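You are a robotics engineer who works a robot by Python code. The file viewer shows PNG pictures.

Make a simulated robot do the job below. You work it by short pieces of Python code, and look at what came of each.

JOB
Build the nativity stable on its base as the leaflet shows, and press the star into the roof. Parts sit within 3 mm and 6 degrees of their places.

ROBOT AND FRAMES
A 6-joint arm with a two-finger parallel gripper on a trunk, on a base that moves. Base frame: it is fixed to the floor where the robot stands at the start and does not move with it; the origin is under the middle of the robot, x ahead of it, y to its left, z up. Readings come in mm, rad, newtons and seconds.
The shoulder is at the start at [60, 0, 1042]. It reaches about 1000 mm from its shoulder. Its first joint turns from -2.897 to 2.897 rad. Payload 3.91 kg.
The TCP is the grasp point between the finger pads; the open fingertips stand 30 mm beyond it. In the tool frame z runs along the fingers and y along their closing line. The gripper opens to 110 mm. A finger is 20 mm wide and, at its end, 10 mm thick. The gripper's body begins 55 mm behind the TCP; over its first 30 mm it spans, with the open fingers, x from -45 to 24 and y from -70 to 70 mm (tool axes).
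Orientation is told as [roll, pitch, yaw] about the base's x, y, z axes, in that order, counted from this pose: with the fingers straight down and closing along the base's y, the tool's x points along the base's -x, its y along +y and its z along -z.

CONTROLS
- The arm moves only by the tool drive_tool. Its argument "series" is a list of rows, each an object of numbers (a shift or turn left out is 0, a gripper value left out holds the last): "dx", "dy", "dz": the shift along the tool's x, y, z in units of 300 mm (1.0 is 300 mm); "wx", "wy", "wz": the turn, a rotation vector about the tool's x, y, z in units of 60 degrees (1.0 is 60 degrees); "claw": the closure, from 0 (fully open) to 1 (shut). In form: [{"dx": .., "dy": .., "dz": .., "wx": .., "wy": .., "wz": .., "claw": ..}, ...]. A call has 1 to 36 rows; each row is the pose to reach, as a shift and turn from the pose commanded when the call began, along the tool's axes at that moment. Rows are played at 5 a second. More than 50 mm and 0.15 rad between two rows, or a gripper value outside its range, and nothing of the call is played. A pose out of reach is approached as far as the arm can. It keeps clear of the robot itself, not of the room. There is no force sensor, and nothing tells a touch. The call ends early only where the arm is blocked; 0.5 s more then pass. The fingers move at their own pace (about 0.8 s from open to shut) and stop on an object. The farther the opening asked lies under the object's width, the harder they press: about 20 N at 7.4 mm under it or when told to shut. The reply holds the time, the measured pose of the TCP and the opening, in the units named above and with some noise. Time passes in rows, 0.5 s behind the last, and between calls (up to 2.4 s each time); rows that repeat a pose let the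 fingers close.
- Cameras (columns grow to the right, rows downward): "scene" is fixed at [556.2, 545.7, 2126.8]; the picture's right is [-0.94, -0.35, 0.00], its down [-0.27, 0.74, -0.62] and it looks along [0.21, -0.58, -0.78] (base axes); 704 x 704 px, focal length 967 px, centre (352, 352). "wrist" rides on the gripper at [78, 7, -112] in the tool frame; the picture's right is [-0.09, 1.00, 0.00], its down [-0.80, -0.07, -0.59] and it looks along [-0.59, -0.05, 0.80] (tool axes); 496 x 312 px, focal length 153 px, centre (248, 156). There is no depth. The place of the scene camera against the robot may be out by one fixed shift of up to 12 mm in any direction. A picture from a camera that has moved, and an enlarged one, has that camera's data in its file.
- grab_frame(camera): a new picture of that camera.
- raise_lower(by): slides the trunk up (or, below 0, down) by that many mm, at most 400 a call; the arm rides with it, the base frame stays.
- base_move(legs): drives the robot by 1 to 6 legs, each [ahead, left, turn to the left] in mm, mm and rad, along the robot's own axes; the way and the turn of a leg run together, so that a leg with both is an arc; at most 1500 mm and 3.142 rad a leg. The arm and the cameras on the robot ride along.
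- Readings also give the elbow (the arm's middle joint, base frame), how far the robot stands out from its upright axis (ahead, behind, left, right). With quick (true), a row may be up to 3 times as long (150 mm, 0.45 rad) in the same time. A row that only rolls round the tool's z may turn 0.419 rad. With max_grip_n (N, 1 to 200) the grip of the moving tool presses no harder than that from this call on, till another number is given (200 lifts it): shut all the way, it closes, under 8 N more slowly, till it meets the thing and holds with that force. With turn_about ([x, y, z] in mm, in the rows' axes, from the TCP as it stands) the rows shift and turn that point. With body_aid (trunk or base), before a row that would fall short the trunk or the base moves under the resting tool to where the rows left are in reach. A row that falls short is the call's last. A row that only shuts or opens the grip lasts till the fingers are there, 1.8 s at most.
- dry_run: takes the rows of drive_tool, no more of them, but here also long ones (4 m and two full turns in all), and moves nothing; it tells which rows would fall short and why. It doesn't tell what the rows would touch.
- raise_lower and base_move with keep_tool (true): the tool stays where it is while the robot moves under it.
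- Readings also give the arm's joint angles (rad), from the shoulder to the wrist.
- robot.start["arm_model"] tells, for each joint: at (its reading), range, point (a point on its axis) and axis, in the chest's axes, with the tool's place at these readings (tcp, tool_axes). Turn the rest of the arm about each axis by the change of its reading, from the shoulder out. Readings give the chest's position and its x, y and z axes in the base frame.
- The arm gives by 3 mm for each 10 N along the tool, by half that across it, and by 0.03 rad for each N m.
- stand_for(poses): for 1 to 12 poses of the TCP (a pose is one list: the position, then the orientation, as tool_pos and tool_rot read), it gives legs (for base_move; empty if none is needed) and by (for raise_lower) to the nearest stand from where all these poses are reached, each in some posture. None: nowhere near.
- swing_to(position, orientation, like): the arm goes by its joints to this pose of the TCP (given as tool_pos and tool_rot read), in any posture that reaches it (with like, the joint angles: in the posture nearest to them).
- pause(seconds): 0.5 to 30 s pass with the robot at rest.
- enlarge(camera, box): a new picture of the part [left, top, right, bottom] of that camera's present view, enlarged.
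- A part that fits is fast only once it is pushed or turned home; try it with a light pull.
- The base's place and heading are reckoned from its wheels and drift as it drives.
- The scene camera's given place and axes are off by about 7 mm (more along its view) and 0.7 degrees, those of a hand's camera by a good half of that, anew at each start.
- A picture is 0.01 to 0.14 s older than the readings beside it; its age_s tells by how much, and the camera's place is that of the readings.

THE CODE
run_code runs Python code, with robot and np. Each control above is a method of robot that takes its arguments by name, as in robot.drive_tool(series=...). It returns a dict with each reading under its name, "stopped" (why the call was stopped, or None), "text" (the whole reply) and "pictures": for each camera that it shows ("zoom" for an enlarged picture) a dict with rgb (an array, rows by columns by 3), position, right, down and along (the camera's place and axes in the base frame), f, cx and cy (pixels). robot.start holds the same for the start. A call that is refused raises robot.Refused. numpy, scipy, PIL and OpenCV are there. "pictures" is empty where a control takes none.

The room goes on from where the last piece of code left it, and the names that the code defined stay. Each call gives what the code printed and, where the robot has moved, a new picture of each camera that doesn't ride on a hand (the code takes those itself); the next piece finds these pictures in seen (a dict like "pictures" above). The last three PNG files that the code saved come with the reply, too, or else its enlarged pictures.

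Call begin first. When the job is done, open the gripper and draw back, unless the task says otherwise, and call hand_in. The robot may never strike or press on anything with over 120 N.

Request:
begin()

```text
The code runs in /workdir/runs/start0.
t: 0.0
tool_pos: [460.9, 204.8, 1097.2]
tool_rot: [-0.001, 0.002, 0.0]
gripper_width: 110.1
joint angles: [-0.616, 0.386, 0.0, 1.494, 0.0, 1.262, 0.614]
elbow: [155.0, 68.0, 1458.7]
trunk travel left (down, up): [-457.0, 83.0]
robot x, y, heading: [-2.6, -2.5, -0.001]
stands out: [510.0, 280.0, 310.0, 280.0]
chest position: [0.4, 0.6, 1041.7]
chest axes: [[1.0, 0.0, -0.0006], [0.0, 1.0, -0.0007], [0.0006, 0.0007, 1.0]]
at 0 s; pictures: scene
```

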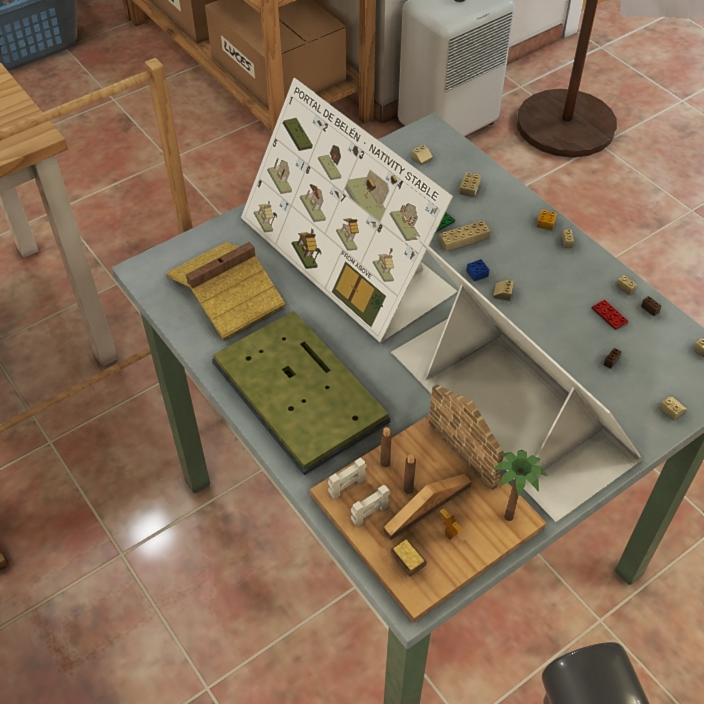

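```python
import numpy as np, json
from PIL import Image
print({k:v for k,v in robot.start.items() if k not in('pictures',)})
def save(p,name):
    Image.fromarray(np.asarray(p['rgb']).astype(np.uint8)).save(name)
r=robot.enlarge(camera='scene',box=[230,70,470,350]); save(r['pictures']['zoom'],'leaf.png')
print({k:v for k,v in r['pictures']['zoom'].items() if k!='rgb'}, r['pictures']['zoom']['rgb'].shape)
r=robot.enlarge(camera='scene',box=[300,370,560,630]); save(r['pictures']['zoom'],'tray.png')
r=robot.enlarge(camera='scene',box=[155,230,405,480]); save(r['pictures']['zoom'],'base.png')
print({k:v for k,v in robot.start['pictures']['scene'].items() if k!='rgb'})
```

```text
{'stopped': None, 'text': 't: 0.0\ntool_pos: [460.9, 204.8, 1097.2]\ntool_rot: [-0.001, 0.002, 0.0]\ngripper_width: 110.1\njoint angles: [-0.616, 0.386, 0.0, 1.494, 0.0, 1.262, 0.614]\nelbow: [155.0, 68.0, 1458.7]\ntrunk travel left (down, up): [-457.0, 83.0]\nrobot x, y, heading: [-2.6, -2.5, -0.001]\nstands out: [510.0, 280.0, 310.0, 280.0]\nchest position: [0.4, 0.6, 1041.7]\nchest axes: [[1.0, 0.0, -0.0006], [0.0, 1.0, -0.0007], [0.0006, 0.0007, 1.0]]', 't': 0.0, 'tool_pos': [460.9, 204.8, 1097.2], 'tool_rot': [-0.001, 0.002, 0.0], 'gripper_width': 110.1, 'joint angles': [-0.616, 0.386, 0.0, 1.494, 0.0, 1.262, 0.614], 'elbow': [155.0, 68.0, 1458.7], 'trunk travel left (down, up)': [-457.0, 83.0], 'robot x, y, heading': [-2.6, -2.5, -0.001], 'stands out': [510.0, 280.0, 310.0, 280.0], 'chest position': [0.4, 0.6, 1041.7], 'chest axes': [[1.0, 0.0, -0.0006], [0.0, 1.0, -0.0007], [0.0006, 0.0007, 1.0]], 'arm_model': {'at': [-0.61523, 0.38572, 0.0, 1.49365, 0.0, 1.2624, 0.61523], 'range': [[-2.86234, 2.86234], [-1.46608, 2.05949], [0.0, 0.0], [0.03491, 2.6529], [-2.86234, 2.86234], [-2.00713, 2.00713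], [-3.00197, 3.00197]], 'point': [[59.5, -0.6, -179.8], [59.3, -0.7, 0.2], [98.9, 27.2, 119.7], [153.3, 65.6, 417.5], [230.6, 120.3, 335.0], [458.7, 201.8, 260.8], [458.7, 201.8, 190.8]], 'axis': [[0.0006, 0.0007, -1.0], [-0.5772, 0.8166, 0.0002], [0.0, 0.0, 0.0], [-0.5772, 0.8166, 0.0002], [0.7782, 0.5502, -0.3028], [-0.5772, 0.8166, 0.0002], [0.0005, 0.0006, -1.0]], 'slides': [False, False, False, False, False, False, False], 'tcp': [458.8, 201.9, 55.8], 'tool_axes': [[-1.0, -0.0001, -0.0005], [-0.0001, 1.0, 0.0006], [0.0005, 0.0006, -1.0]]}}
{'position': array([ 556.2,  545.7, 2126.8]), 'right': array([-0.9382, -0.3462,  0.    ]), 'down': array([-0.2718,  0.7364, -0.6196]), 'along': array([ 0.2145, -0.5812, -0.7849]), 'f': 2431.6, 'cx': 357.0, 'cy': 709.0, 'age_s': 0.072} (704, 704, 3)
{'position': array([ 556.2,  545.7, 2126.8]), 'right': array([-0.9382, -0.3462,  0.    ]), 'down': array([-0.2718,  0.7364, -0.6196]), 'along': array([ 0.2145, -0.5812, -0.7849]), 'f': 967.1, 'cx': 352.0, 'cy': 352.0, 'age_s': 0.072}
at 0 s; pictures: leaf.png, tray.png, base.png
```

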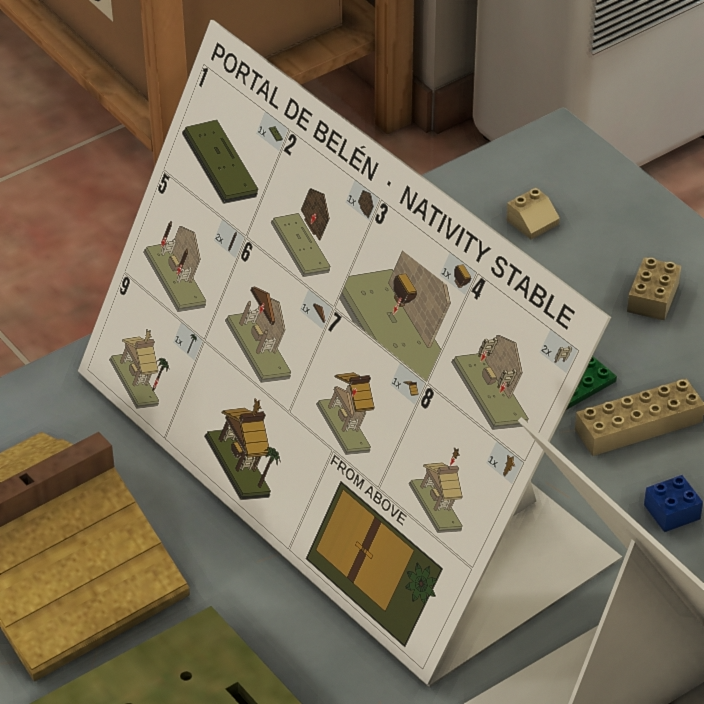

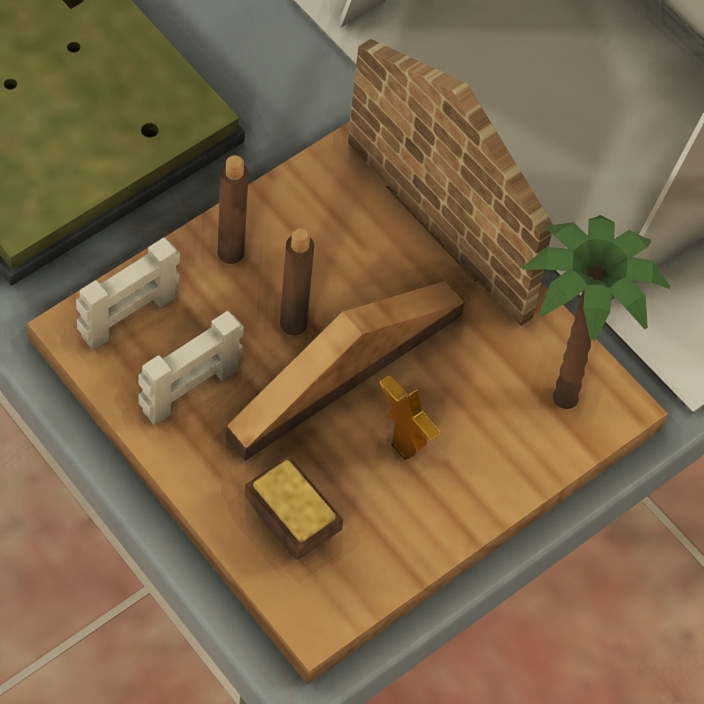

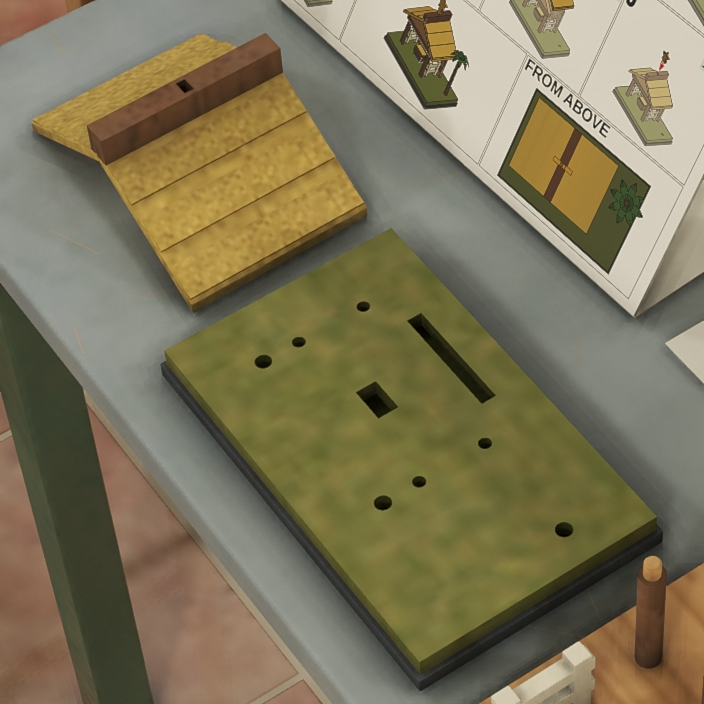

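```python
import cv2
def zoom(box,name,cam='scene'):
    r=robot.enlarge(camera=cam,box=box); p=r['pictures']['zoom']; save(p,name); return p
zoom([255,90,365,200],'l1.png');zoom([335,140,445,250],'l2.png');zoom([240,180,350,290],'l3.png')
```

```text
at 0 s; pictures: l1.png, l2.png, l3.png
```

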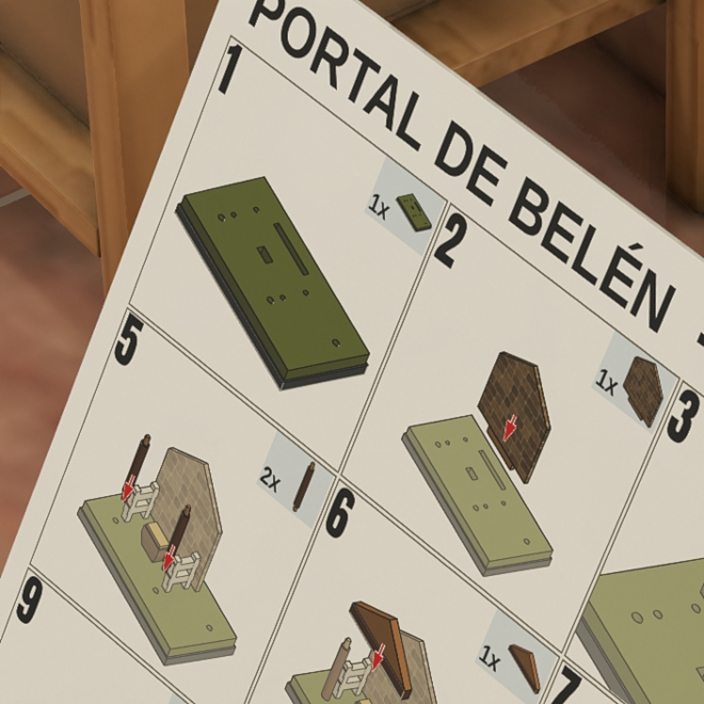

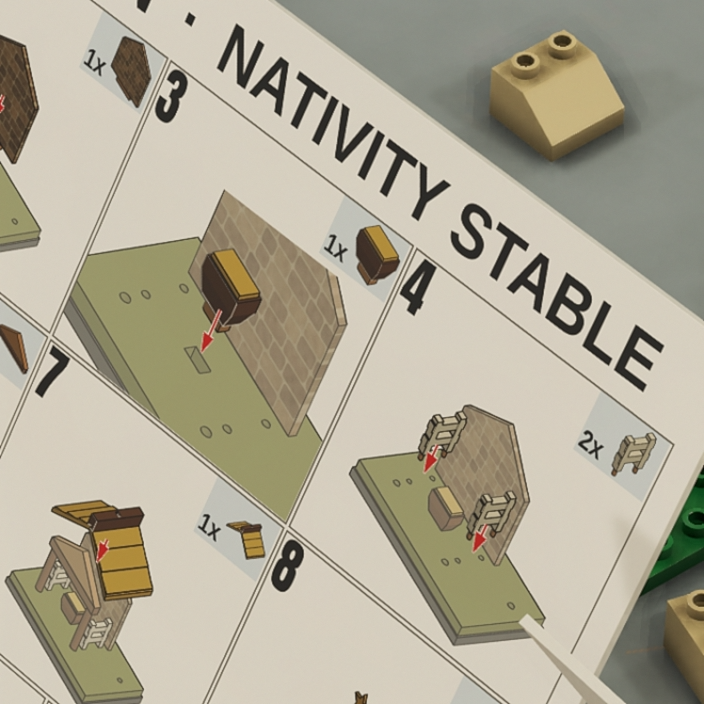

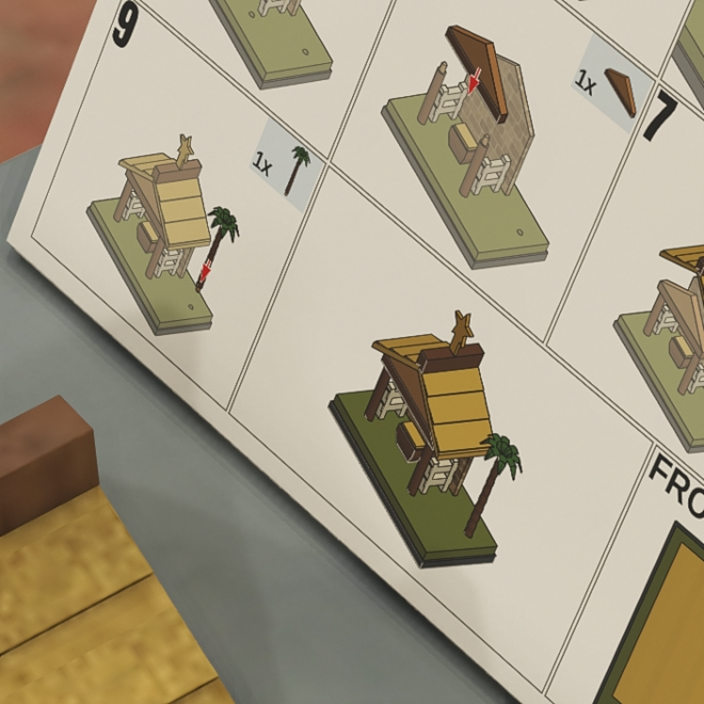

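```python
zoom([310,200,420,340],'l4.png');
r=robot.grab_frame(camera='wrist'); print(r['pictures'].keys()); save(r['pictures']['wrist'],'w.png')
print({k:v for k,v in r['pictures']['wrist'].items() if k!='rgb'})
```

```text
dict_keys(['wrist'])
{'position': array([ 381. ,  210.4, 1208.1]), 'right': array([ 8.820e-02,  9.961e-01, -6.000e-04]), 'down': array([ 0.8015, -0.0706,  0.5938]), 'along': array([ 0.5914, -0.0529, -0.8046]), 'f': 153.3, 'cx': 248.0, 'cy': 156.0, 'age_s': 0.017}
at 0 s; pictures: l4.png, w.png
```

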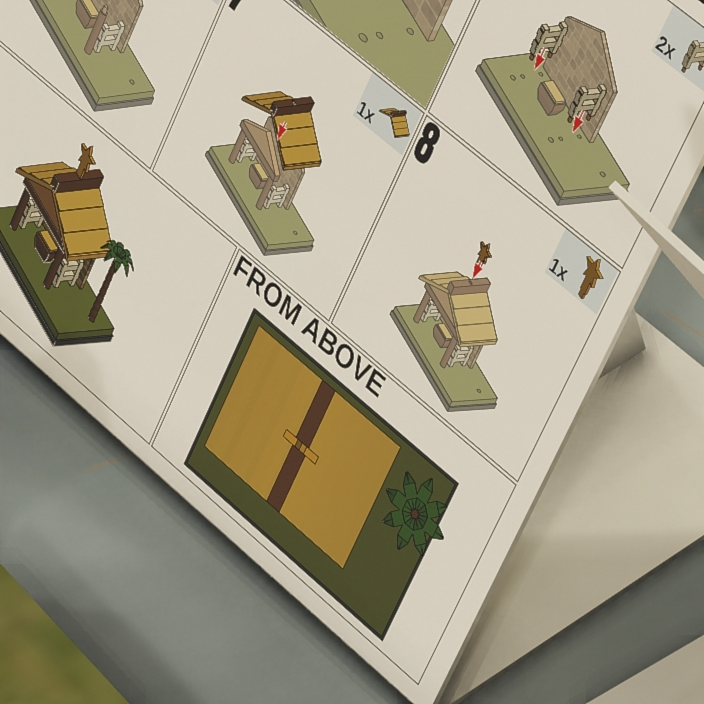

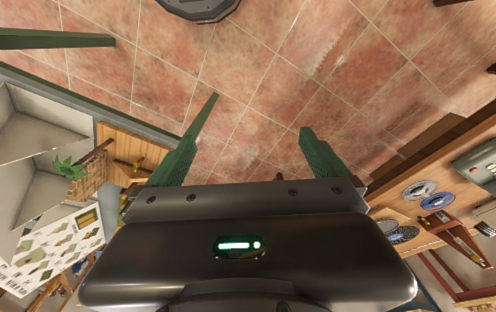

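```python
from scipy.spatial.transform import Rotation as Rot
def ray(p,u,v):
    d=np.array(p['along'])+np.array(p['right'])*(u-p['cx'])/p['f']+np.array(p['down'])*(v-p['cy'])/p['f']
    return np.array(p['position'],float),d/np.linalg.norm(d)
def onz(p,u,v,z):
    o,d=ray(p,u,v); return o+d*(z-o[2])/d[2]
def proj(p,X):
    X=np.asarray(X,float)-p['position']; w=X@p['along']
    return np.stack([p['cx']+p['f']*(X@p['right'])/w,p['cy']+p['f']*(X@p['down'])/w],-1)
def tri(obs):
    A=np.zeros((3,3));b=np.zeros(3)
    rs=[ray(*o) for o in obs]
    for o,d in rs:
        M=np.eye(3)-np.outer(d,d);A+=M;b+=M@o
    X=np.linalg.solve(A,b)
    return X,[float(np.linalg.norm(np.cross(X-o,d))) for o,d in rs]
np.set_printoptions(precision=1,suppress=True,linewidth=160)
S=robot.start['pictures']['scene']; W=r['pictures']['wrist']
print('palm',tri([(S,521,468),(W,69,169)]))
print('star',tri([(S,449,520),(W,137,166)]))
for n,uv in dict(legL=(198,488),legR=(628,580)).items(): print(n,onz(S,*uv,0))
for z in (700,750,800):
    print(z,[onz(S,*uv,z) for uv in [(113,270),(408,643),(435,114),(704,325)]])
wz=zoom([0,100,200,300],'w2.png','wrist')
```

```text
palm (array([ 579.2, -219.6,  941.3]), [2.361661895190433, 2.361661895190376])
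star (array([ 660.2, -160.4,  840.4]), [2.8711624220798213, 2.87116242208])
legL [1350.5 -484.8    0. ]
legR [ 288.2 -611.1    0. ]
700 [array([1470.7, -541.6,  700. ]), array([671.3, -12. , 700. ]), array([ 1009.4, -1241.4,   700. ]), array([ 334.3, -807.1,  700. ])]
750 [array([1438.7, -503.5,  750. ]), array([667.3,   7.6, 750. ]), array([  993.5, -1178.8,   750. ]), array([ 342.1, -759.7,  750. ])]
800 [array([1406.6, -465.4,  800. ]), array([663.3,  27.1, 800. ]), array([  977.6, -1116.2,   800. ]), array([ 349.8, -712.2,  800. ])]
at 0 s; pictures: w2.png
```

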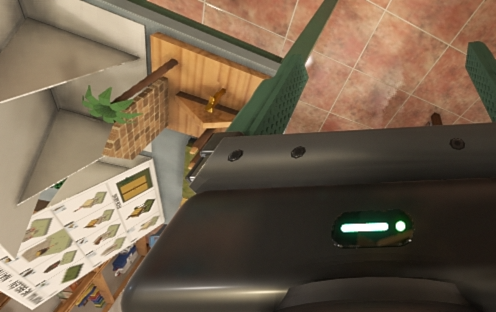

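```python
np.set_printoptions(precision=3,suppress=True,linewidth=160)
for i in range(6):
    r=robot.grab_frame(camera='wrist'); p=r['pictures']['wrist']
    print({k:v for k,v in r.items() if k not in('pictures','text')} if i==0 else '', r.get('tool_pos'),r.get('tool_rot'),p['position'],p['along'],p['right'])
for i in range(5):
    r=robot.pause(seconds=0.5); print(r['t'],r['tool_pos'],r['tool_rot'],r['gripper_width'],r['joint angles'],r['robot x, y, heading'],r['chest position'])
print(r['text'])
for n,uv in dict(benchleg=(105,362),benchleg2=(25,250),post=(185,230),rail0=(0,427),rail1=(148,355),dot=(0,560)).items(): print(n,onz(S,*uv,0))
```

```text
{'stopped': None, 'taken': ''} None None [ 381.   210.4 1208.1] [ 0.591 -0.053 -0.805] [ 0.088  0.996 -0.001]
 None None [ 381.   210.4 1208.1] [ 0.591 -0.053 -0.805] [ 0.088  0.996 -0.001]
 None None [ 381.   210.4 1208.1] [ 0.591 -0.053 -0.805] [ 0.088  0.996 -0.001]
 None None [ 381.   210.4 1208.1] [ 0.591 -0.053 -0.805] [ 0.088  0.996 -0.001]
 None None [ 381.   210.4 1208.1] [ 0.591 -0.053 -0.805] [ 0.088  0.996 -0.001]
 None None [ 381.   210.4 1208.1] [ 0.591 -0.053 -0.805] [ 0.088  0.996 -0.001]
0.5 [460.6, 204.9, 1097.3] [-0.002, 0.003, 0.0] 110.1 [-0.616, 0.386, 0.0, 1.494, 0.0, 1.264, 0.616] [-2.6, -2.5, -0.001] [0.3, 0.6, 1041.7]
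1.0 [460.7, 204.6, 1097.0] [-0.002, 0.003, 0.0] 110.1 [-0.616, 0.386, 0.0, 1.494, 0.0, 1.264, 0.614] [-2.6, -2.5, -0.001] [0.4, 0.6, 1041.7]
1.5 [460.7, 204.6, 1097.0] [-0.002, 0.003, 0.0] 110.1 [-0.616, 0.386, 0.0, 1.494, 0.0, 1.264, 0.614] [-2.6, -2.5, -0.001] [0.4, 0.6, 1041.7]
2.0 [460.7, 204.6, 1097.0] [-0.002, 0.003, 0.0] 110.1 [-0.616, 0.386, 0.0, 1.494, 0.0, 1.264, 0.614] [-2.6, -2.5, -0.001] [0.4, 0.6, 1041.7]
2.5 [460.7, 204.6, 1097.0] [-0.002, 0.003, 0.0] 110.1 [-0.616, 0.386, 0.0, 1.494, 0.0, 1.264, 0.614] [-2.6, -2.5, -0.001] [0.4, 0.6, 1041.7]
t: 2.5
tool_pos: [460.7, 204.6, 1097.0]
tool_rot: [-0.002, 0.003, 0.0]
gripper_width: 110.1
joint angles: [-0.616, 0.386, 0.0, 1.494, 0.0, 1.264, 0.614]
elbow: [155.0, 68.0, 1458.7]
trunk travel left (down, up): [-457.0, 83.0]
robot x, y, heading: [-2.6, -2.5, -0.001]
stands out: [510.0, 280.0, 309.0, 280.0]
chest position: [0.4, 0.6, 1041.7]
chest axes: [[1.0, 0.0, -0.0006], [0.0, 1.0, -0.0007], [0.0006, 0.0007, 1.0]]
benchleg [1769.184 -758.281    0.   ]
benchleg2 [ 2212.578 -1055.744     0.   ]
post [ 1792.421 -1302.971     0.   ]
rail0 [1921.984 -470.738    0.   ]
rail1 [1668.659 -821.729    0.   ]
dot [1708.648 -141.821    0.   ]
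at 3 s; pictures: scene
```

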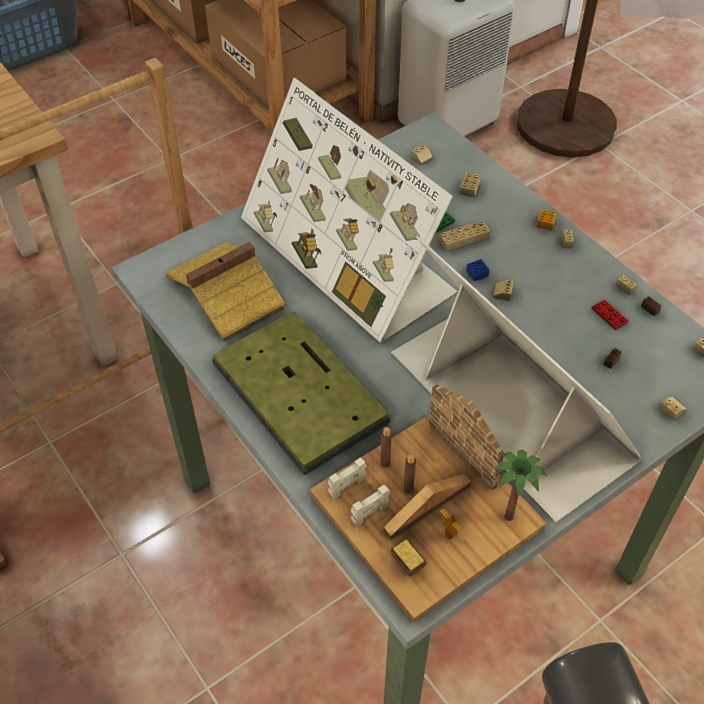

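```python
R0=np.diag([-1.,1,-1])
def R_of(rot): return Rot.from_euler('xyz',rot).as_matrix()@R0
def rot_of(R): return Rot.from_matrix(R@R0.T).as_euler('xyz')
ST={'r':r,'claw':0.0}
def upd(r):
    if r.get('tool_pos') is not None: ST['r']=r
    return r
def cur():
    r=ST['r']; return np.array(r['tool_pos'],float),R_of(r['tool_rot'])
def rows_for(dp,rv,n,claw=None):
    rows=[]
    for i in range(1,n+1):
        s=i/n; d=dp*s/300; w=rv*s/np.radians(60)
        row=dict(dx=d[0],dy=d[1],dz=d[2],wx=w[0],wy=w[1],wz=w[2])
        row={k:float(v) for k,v in row.items()}
        if claw is not None: row['claw']=float(claw)
        rows.append(row)
    return rows
def move(pos=None,R=None,step=35,astep=0.12,claw=None,hold=1,**kw):
    while True:
        p0,Rc=cur()
        pt=p0 if pos is None else np.array(pos,float); Rt=Rc if R is None else R
        dp=Rc.T@(pt-p0); rv=Rot.from_matrix(Rc.T@Rt).as_rotvec()
        n=max(1,int(np.ceil(max(np.linalg.norm(dp)/step,np.linalg.norm(rv)/astep))))
        rows=rows_for(dp,rv,n,claw); part=len(rows)+hold>36
        rows=rows[:34] if part else rows+[rows[-1]]*hold
        r=upd(robot.drive_tool(series=rows,**kw))
        if r['stopped']: print('STOPPED',r['stopped']); return r
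        if not part: return r
def st():
    r=ST['r']; print('t',r['t'],'pos',r['tool_pos'],'rot',r['tool_rot'],'w',r['gripper_width'],'q',r['joint angles'],'trunk',r['trunk travel left (down, up)'],'base',r['robot x, y, heading'])
def wrist(name=None):
    p=robot.grab_frame(camera='wrist')['pictures']['wrist']
    if name: Image.fromarray(cv2.resize(np.asarray(p['rgb']),None,fx=2,fy=2,interpolation=cv2.INTER_CUBIC)).save(name)
    return p
r=move([480,205,1250],R_of([0,-0.75,0])); print(r['text']); P1=wrist('s1.png')
r=move([400,330,1250],R_of([0,-0.75,0.8])); st(); P2=wrist('s2.png')
r=move([480,100,1250],R_of([0,-0.6,-0.4])); st(); P3=wrist('s3.png')
```

```text
t: 5.0
tool_pos: [479.2, 204.5, 1249.4]
tool_rot: [0.001, -0.755, -0.001]
gripper_width: 110.1
joint angles: [-0.78, 0.089, 0.0, 1.665, -0.658, 0.913, 1.068]
elbow: [51.5, -8.9, 1475.9]
joints allow a turn about the tool's z of: [1.92, -4.014]
trunk travel left (down, up): [-457.0, 83.0]
robot x, y, heading: [-2.6, -2.5, -0.001]
stands out: [507.0, 280.0, 293.0, 280.0]
chest position: [-0.1, 0.4, 1041.7]
chest axes: [[1.0, 0.0, -0.0002], [0.0, 1.0, -0.0004], [0.0002, 0.0004, 1.0]]
t 6.8 pos [399.5, 325.8, 1252.8] rot [-0.005, -0.752, 0.805] w 110.1 q [-0.946, 0.044, 0.0, 1.613, -0.148, 0.744, 0.213] trunk [-457.0, 83.0] base [-2.6, -2.5, -0.001]
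t 10.1 pos [478.5, 101.0, 1247.0] rot [0.002, -0.593, -0.405] w 110.1 q [-0.6, 0.079, 0.0, 1.604, -0.538, 1.168, 1.147] trunk [-457.0, 83.0] base [-2.6, -2.5, -0.001]
at 10 s; pictures: scene, s1.png, s2.png, s3.png
```

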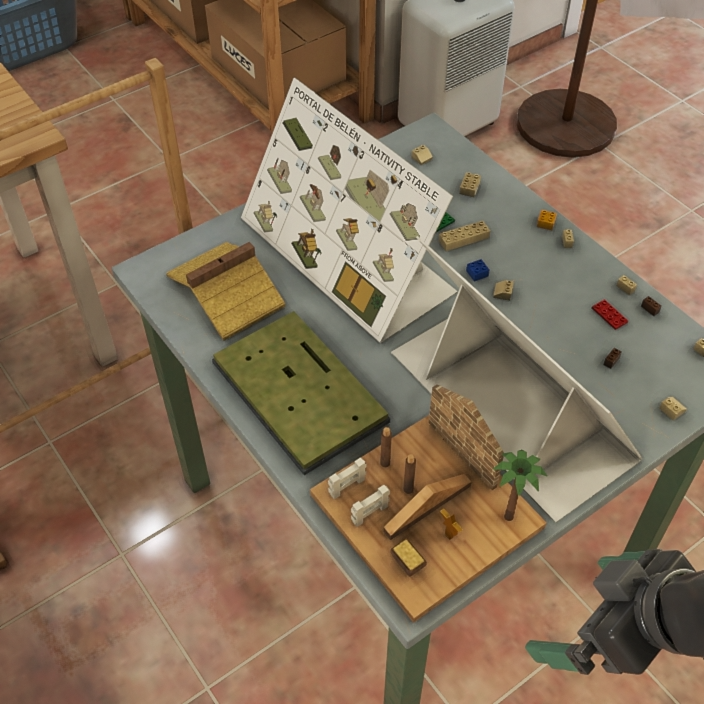

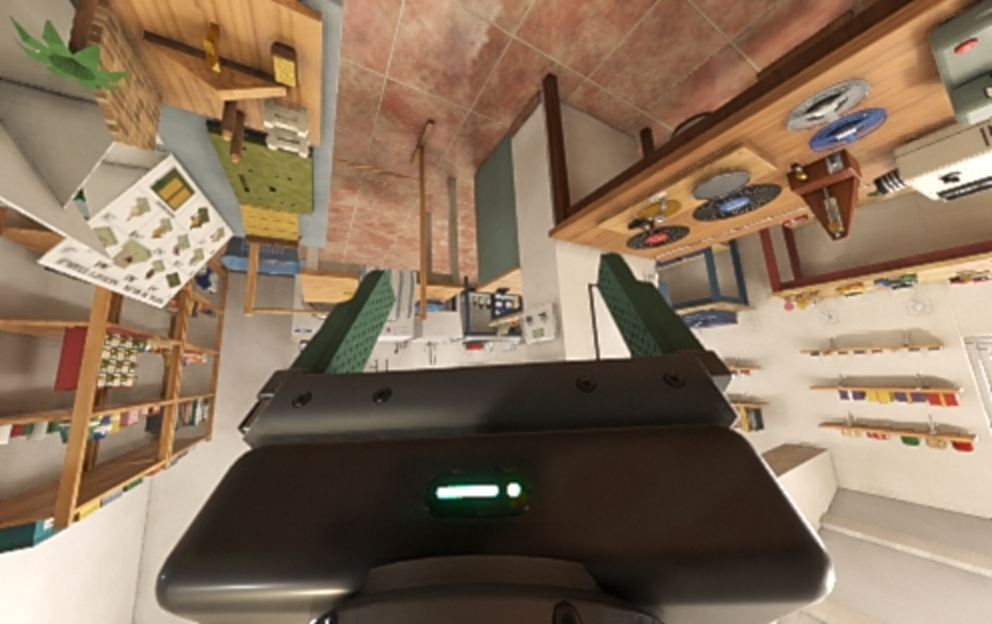

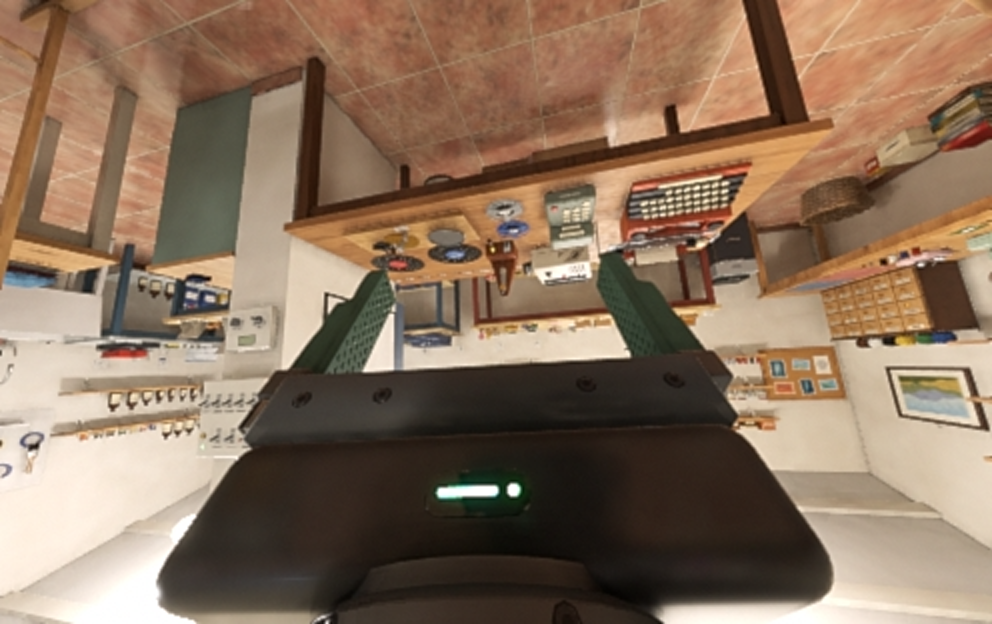

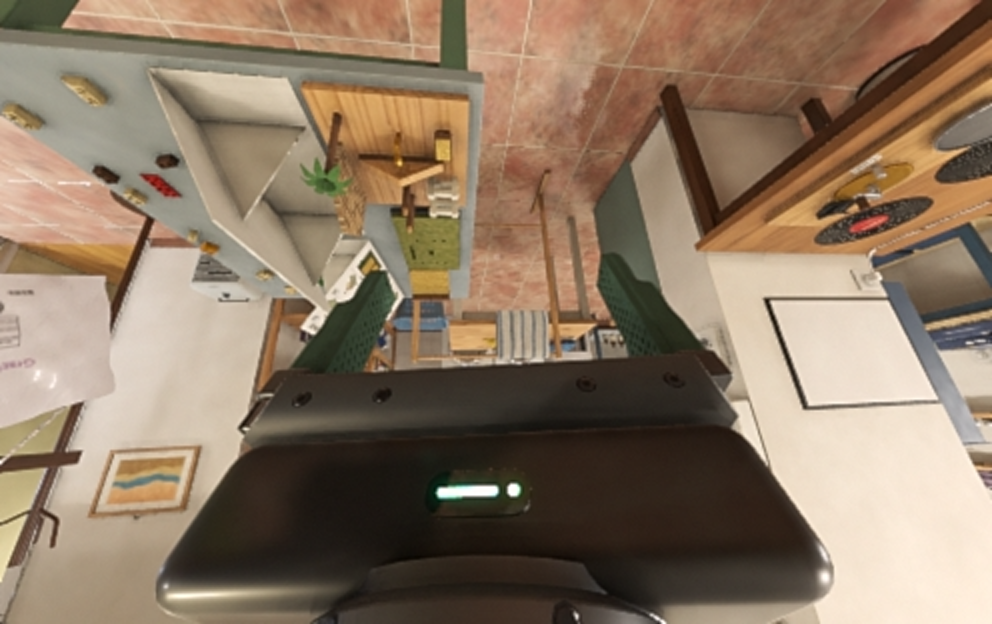

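```python
np.set_printoptions(precision=1,suppress=True,linewidth=160)
h=lambda p,u,v:(p,u/2,v/2)
X,e=tri([h(P1,550,235),h(P2,285,228),h(P3,697,247)]);print('table2 corner',X,e)
print('leg foot',onz(*h(P1,549,76),0),onz(*h(P2,315,60),0),onz(*h(P3,670,88),0))
print('other corner',onz(*h(P2,832,122),X[2]))
print('rack foot',onz(*h(P1,430,122),0),onz(*h(P3,548,172),0))
print('pillar',onz(*h(P2,250,85),0),onz(*h(P2,178,108),0),onz(*h(P2,303,68),0))
print('work table corner',tri([(S,408,643),h(P3,483,73)]),tri([(S,113,270),h(P3,468,296),h(P1,326,246)]))
print('palm',tri([(S,521,468),h(P3,324,178),h(P1,68,60)]))
r=upd(robot.pause(seconds=1));st()
```

```text
table2 corner [1642.8  399.1  705.4] [2.711310204098837, 1.9708303414779296, 0.7533805041090083]
leg foot [1528.9  447.2    0. ] [1525.5  444.     0. ] [1539.8  454.9    0. ]
other corner [ 205.9 1366.2  705.4]
rack foot [1713.9 -149.1    0. ] [1727.1 -148.     0. ]
pillar [1822.7  257.3    0. ] [2169.8   18.7    0. ] [1593.6  414.5    0. ]
work table corner (array([667.1,   8.7, 760.8]), [2.8892828826666395, 2.88928288266666]) (array([1424.8, -494.2,  771.5]), [5.974927596969056, 6.070194508468945, 0.7777676367031743])
palm (array([ 578.6, -221.7,  941.1]), [3.909505423178408, 1.9313009776592538, 2.0930097226281386])
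t 11.1 pos [478.6, 101.2, 1246.9] rot [0.002, -0.593, -0.405] w 110.1 q [-0.6, 0.079, 0.0, 1.604, -0.538, 1.168, 1.147] trunk [-457.0, 83.0] base [-2.6, -2.5, -0.001]
at 11 s; pictures: scene
```

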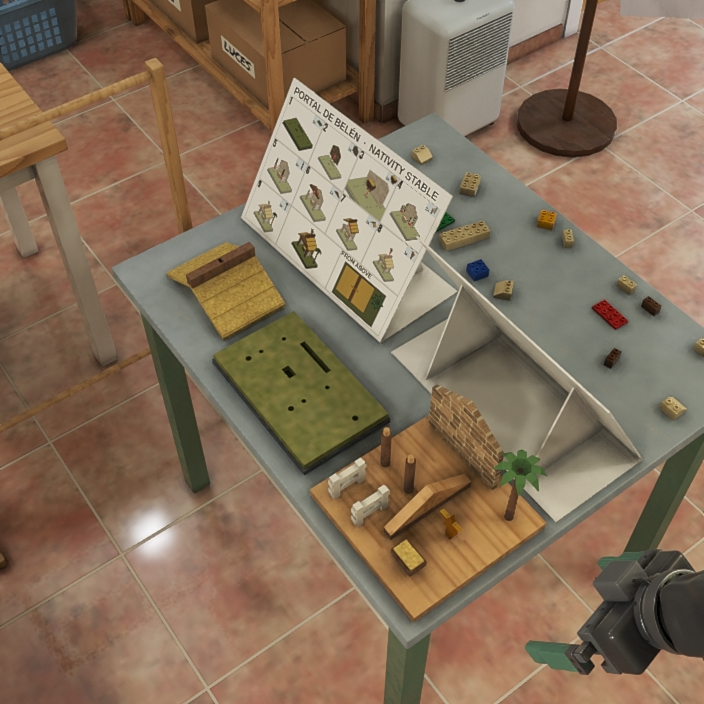

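```python
r=move([430,0,1250],R_of([0,-0.2,0])); st()
r=upd(robot.base_move(legs=[[200,400,0],[333,215,0]])); print(r['stopped']); st()
r=upd(robot.base_move(legs=[[0,0,-0.588]])); print(r['stopped']); st()
P4=wrist('s1.png')
```

```text
t 12.7 pos [429.7, -0.4, 1251.0] rot [-0.002, -0.203, 0.005] w 110.1 q [-0.197, 0.023, 0.0, 1.477, -0.04, 1.443, 0.194] trunk [-457.0, 83.0] base [-2.6, -2.5, -0.001]
None
t 17.7 pos [963.0, 620.6, 1249.8] rot [-0.003, -0.201, -0.004] w 110.1 q [-0.199, 0.023, 0.0, 1.477, -0.042, 1.443, 0.197] trunk [-457.0, 83.0] base [535.8, 625.4, -0.007]
None
t 19.6 pos [889.9, 385.2, 1250.3] rot [-0.003, -0.202, -0.586] w 110.1 q [-0.197, 0.023, 0.0, 1.477, -0.04, 1.443, 0.195] trunk [-457.0, 83.0] base [529.8, 619.6, -0.589]
at 20 s; pictures: scene, s1.png
```

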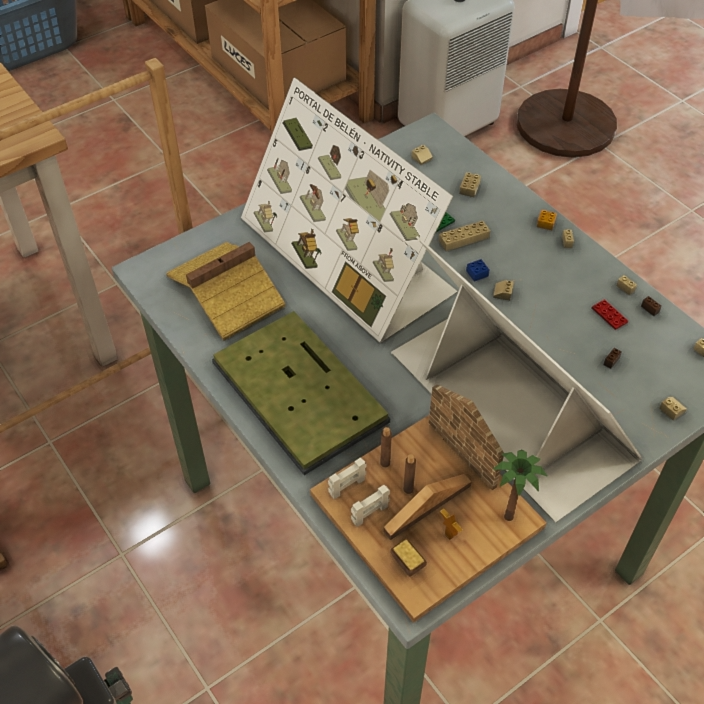

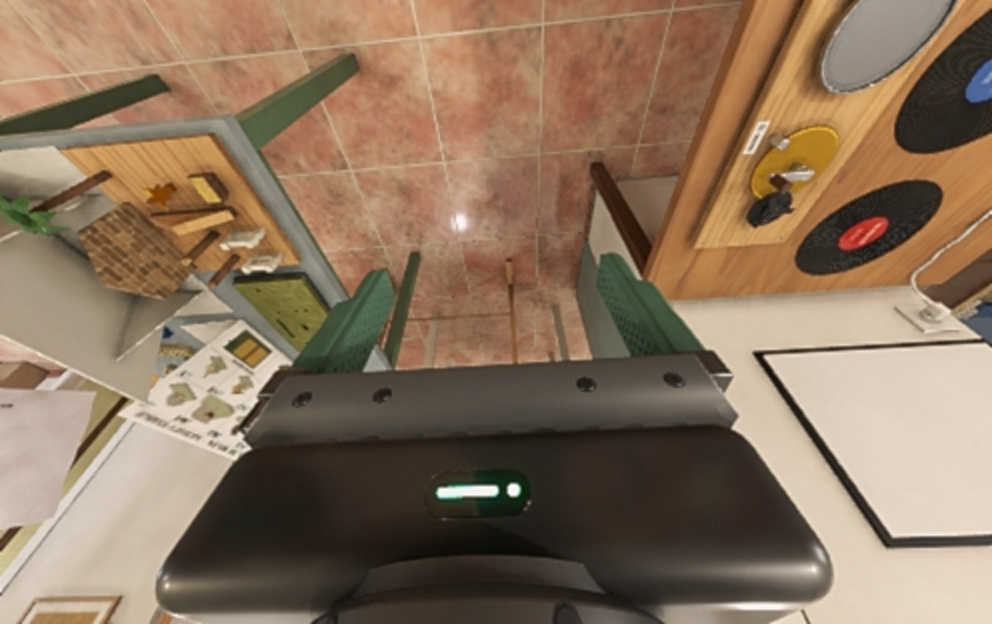

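```python
nv=np.array([0.555,0.832]);tv=np.array([0.832,-0.555])
for nm,uv,z in [('wt corner',(222,117),765),('wt edge',(345,295),765),('t2 corner',(640,298),705),('t2 edge',(745,0),705),('t2 leg',(597,165),0),('rack',(510,260),0),('wt leg',(350,60),0)]:
    X=onz(*h(P4,*uv),z); print(nm,X,X[:2]@tv,X[:2]@nv)
r=upd(robot.base_move(legs=[[0,0,-1.571]])); print(r['stopped']); st()
r=upd(robot.base_move(legs=[[0,500,0]])); print(r['stopped']); st()
P5=wrist('s1.png')
```

```text
wt corner [663.3   3.5 765. ] 549.927574136088 371.103772244387
wt edge [1016.2 -212.6  765. ] 963.46783450982 387.1068684022598
t2 corner [1600.1  384.7  705. ] 1117.7746151572032 1208.1182865947626
t2 edge [1068.1  724.   705. ] 486.79077014974837 1195.177846426892
t2 leg [1532.1  456.2    0. ] 1021.5130860055876 1229.8674689103862
rack [1709.6 -140.4    0. ] 1500.2891705591223 832.0141157122462
wt leg [674.9 -52.8   0. ] 590.8067647087021 330.67039308698475
None
t 23.7 pos [288.0, 270.7, 1248.4] rot [-0.001, -0.203, -2.171] w 110.1 q [-0.199, 0.023, 0.0, 1.477, -0.042, 1.443, 0.197] trunk [-457.0, 83.0] base [534.0, 622.5, -2.175]
None
t 26.5 pos [694.9, -11.9, 1249.5] rot [-0.005, -0.202, -2.177] w 110.1 q [-0.197, 0.023, 0.0, 1.477, -0.042, 1.443, 0.195] trunk [-457.0, 83.0] base [940.2, 341.2, -2.178]
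at 26 s; pictures: scene, s1.png
```

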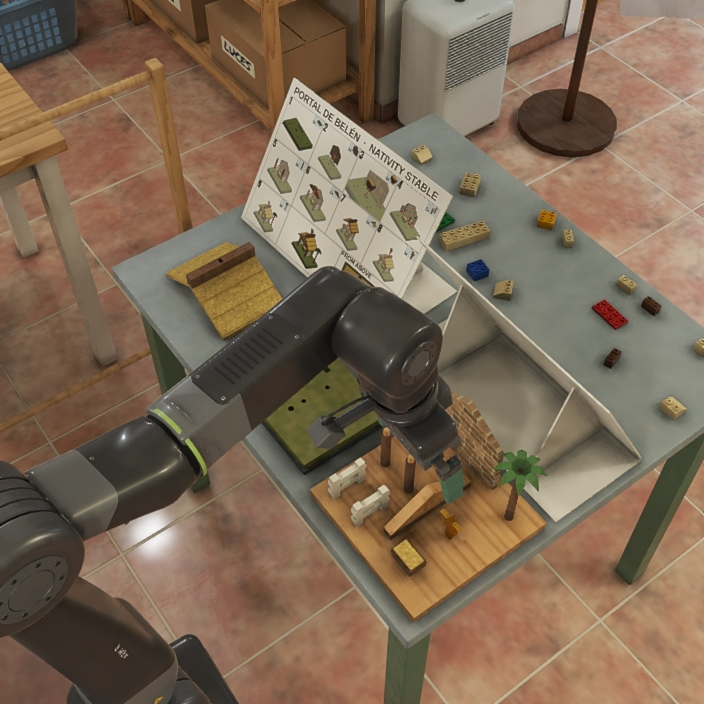

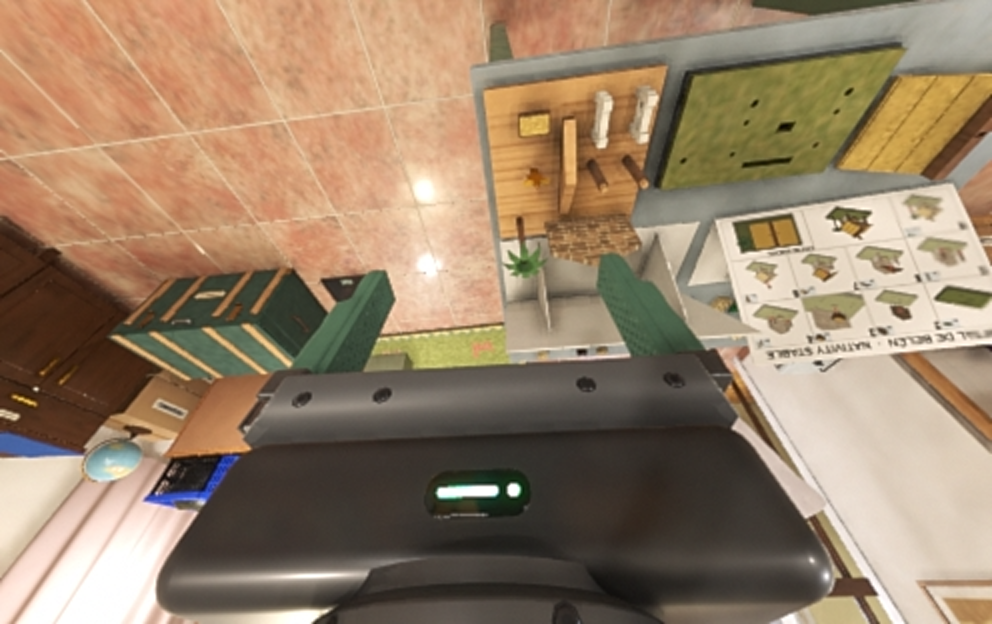

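```python
r=upd(robot.base_move(legs=[[15,360,0.019]])); print(r['stopped']); print(r['text'])
b=r['robot x, y, heading']; print(np.array(b[:2])@tv,np.array(b[:2])@nv)
P5=wrist('s1.png')
```

```text
None
t: 28.9
tool_pos: [993.4, -232.0, 1250.3]
tool_rot: [-0.001, -0.202, -2.16]
gripper_width: 110.1
joint angles: [-0.199, 0.023, 0.0, 1.477, -0.042, 1.443, 0.197]
elbow: [1217.7, 112.5, 1472.8]
trunk travel left (down, up): [-457.0, 83.0]
robot x, y, heading: [1231.2, 128.6, -2.158]
stands out: [463.0, 280.0, 280.0, 280.0]
chest position: [1233.9, 125.2, 1042.0]
chest axes: [[-0.558, -0.8298, -0.0001], [0.8298, -0.558, 0.0005], [-0.0005, 0.0002, 1.0]]
952.9854 790.3112
at 29 s; pictures: scene, s1.png
```

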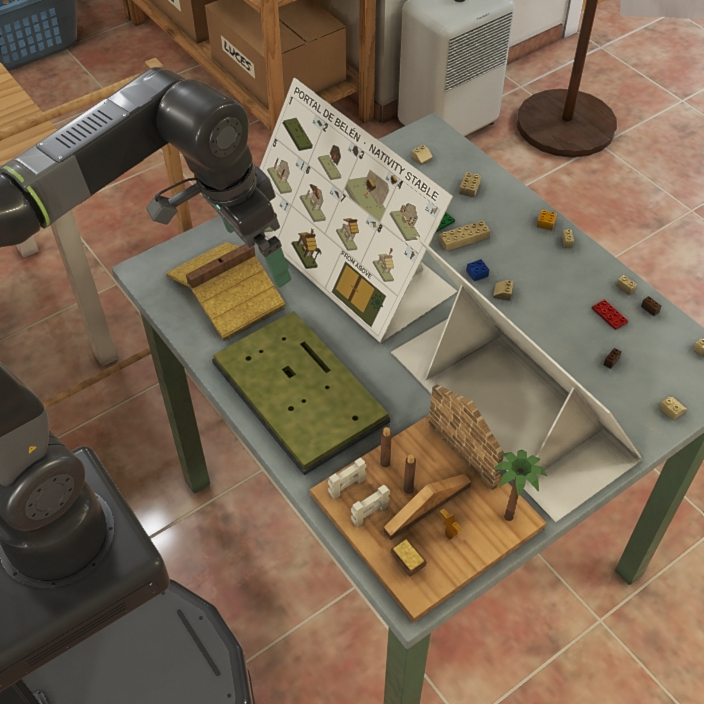

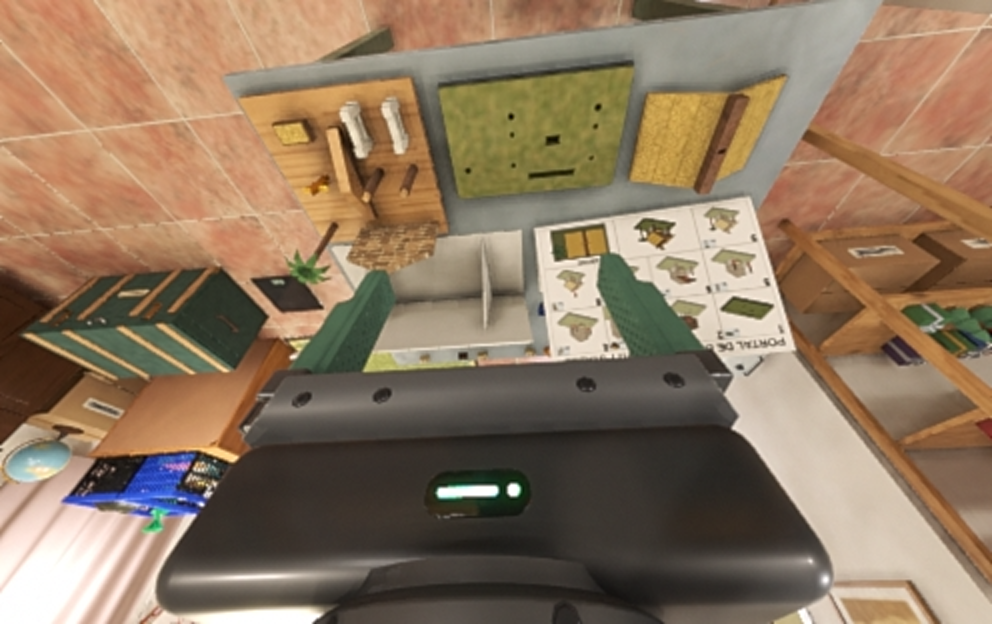

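```python
import time
HD=-2.159; OF=np.array([1231.,129,0]); RF=Rot.from_euler('z',HD).as_matrix()
def toF(X): return (np.asarray(X,float)-OF)@RF
def frF(X): return RF@np.asarray(X,float)+OF
def camF(p):
    q=dict(p); q['position']=toF(p['position'])
    for k in('right','down','along'): q[k]=RF.T@np.asarray(p[k],float)
    return q
def cur():
    r=ST['r']; return toF(r['tool_pos']),RF.T@R_of(r['tool_rot'])
def RT(roll=0,pitch=0,yaw=0): return R_of(np.radians([roll,pitch,yaw]))
def st():
    r=ST['r'];p,R=cur(); print('t',r['t'],'pos',p,'rot',np.round(np.degrees(rot_of(R)),2).tolist(),'w',r['gripper_width'],'q',r['joint angles'],'trunk',r['trunk travel left (down, up)'][0])
def mosaic(box,k=3,cam='wrist'):
    Wd,Hd=(496,312) if cam=='wrist' else (704,704)
    tw,th=Wd/k,Hd/k
    l,t,rr,b=box
    out=np.zeros((int(round((b-t)*k)),int(round((rr-l)*k)),3),np.uint8)
    nx=int(np.ceil((rr-l)/tw-1e-6));ny=int(np.ceil((b-t)/th-1e-6))
    base=robot.grab_frame(camera=cam)['pictures'][cam]
    f=base['f']*k;cx=(base['cx']-l)*k;cy=(base['cy']-t)*k
    for j in range(ny):
        for i in range(nx):
            x0=min(l+i*tw,Wd-tw);y0=min(t+j*th,Hd-th)
            z=robot.enlarge(camera=cam,box=[x0,y0,x0+tw,y0+th])['pictures']['zoom']
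            s=f/z['f']
            M=np.array([[s,0,cx-s*z['cx']+0.5*(s-1)],[0,s,cy-s*z['cy']+0.5*(s-1)]])
            im=cv2.warpAffine(np.asarray(z['rgb']),M,out.shape[1::-1],flags=cv2.INTER_LINEAR,borderMode=cv2.BORDER_REPLICATE)
            m=cv2.warpAffine(np.ones(z['rgb'].shape[:2],np.uint8),M,out.shape[1::-1],flags=cv2.INTER_NEAREST)>0
            out[m]=im[m]
    q=camF(base);q.update(rgb=out,f=f,cx=cx,cy=cy); q['tool']=cur(); q['q']=ST['r']['joint angles']
    return q
SF=camF(S)
for n,uv,z in [('base',(300,390),790),('roof',(225,270),830),('wall',(468,410),900),('leaflet top',(295,80),1000),('palm',(521,468),941)]: print(n,onz(SF,*uv,z))
P5F=camF(P5)
print('leaflet top corners',tri([(SF,295,80),h(P5F,794,351)]),tri([(SF,452,203),h(P5F,556,362)]))
print('leaflet bottom',tri([(SF,241,218),h(P5F,751,197)]),tri([(SF,382,343),h(P5F,534,227)]))
r=move([500,70,980],RT());st()
t0=time.time();A=mosaic([0,0,496,208],3);print(time.time()-t0);save(A,'a.png')
z=robot.enlarge(camera='wrist',box=[100,50,224,128])['pictures']['zoom'];print(z['f'],z['cx'],z['cy'],z['rgb'].shape)
```

```text
base [528.1  46.  790. ]
roof [554.5 326.5 830. ]
wall [ 675.1 -207.2  900. ]
leaflet top [ 852.1  525.2 1000. ]
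palm [ 649.4 -348.2  941. ]
leaflet top corners (array([ 820.9,  484. , 1043.2]), [6.674034961033614, 6.674034961033648]) (array([ 877.1,   87.6, 1001.8]), [2.1345110151405144, 2.134511015140348])
leaflet bottom (array([707.5, 535.6, 719.8]), [5.554716874448387, 5.554716874448358]) (array([720.7,  68. , 753.3]), [1.2962248275948387, 1.2962248275946826])
t 31.1 pos [500.1  71.  980.7] rot [-0.11, 0.0, -0.06] w 110.1 q [-0.302, 0.534, 0.0, 1.662, -0.002, 0.946, 0.302] trunk -457.0
6.0829572677612305
613.2 592.0 424.0 (312, 496, 3)
at 31 s; pictures: scene, a.png
```

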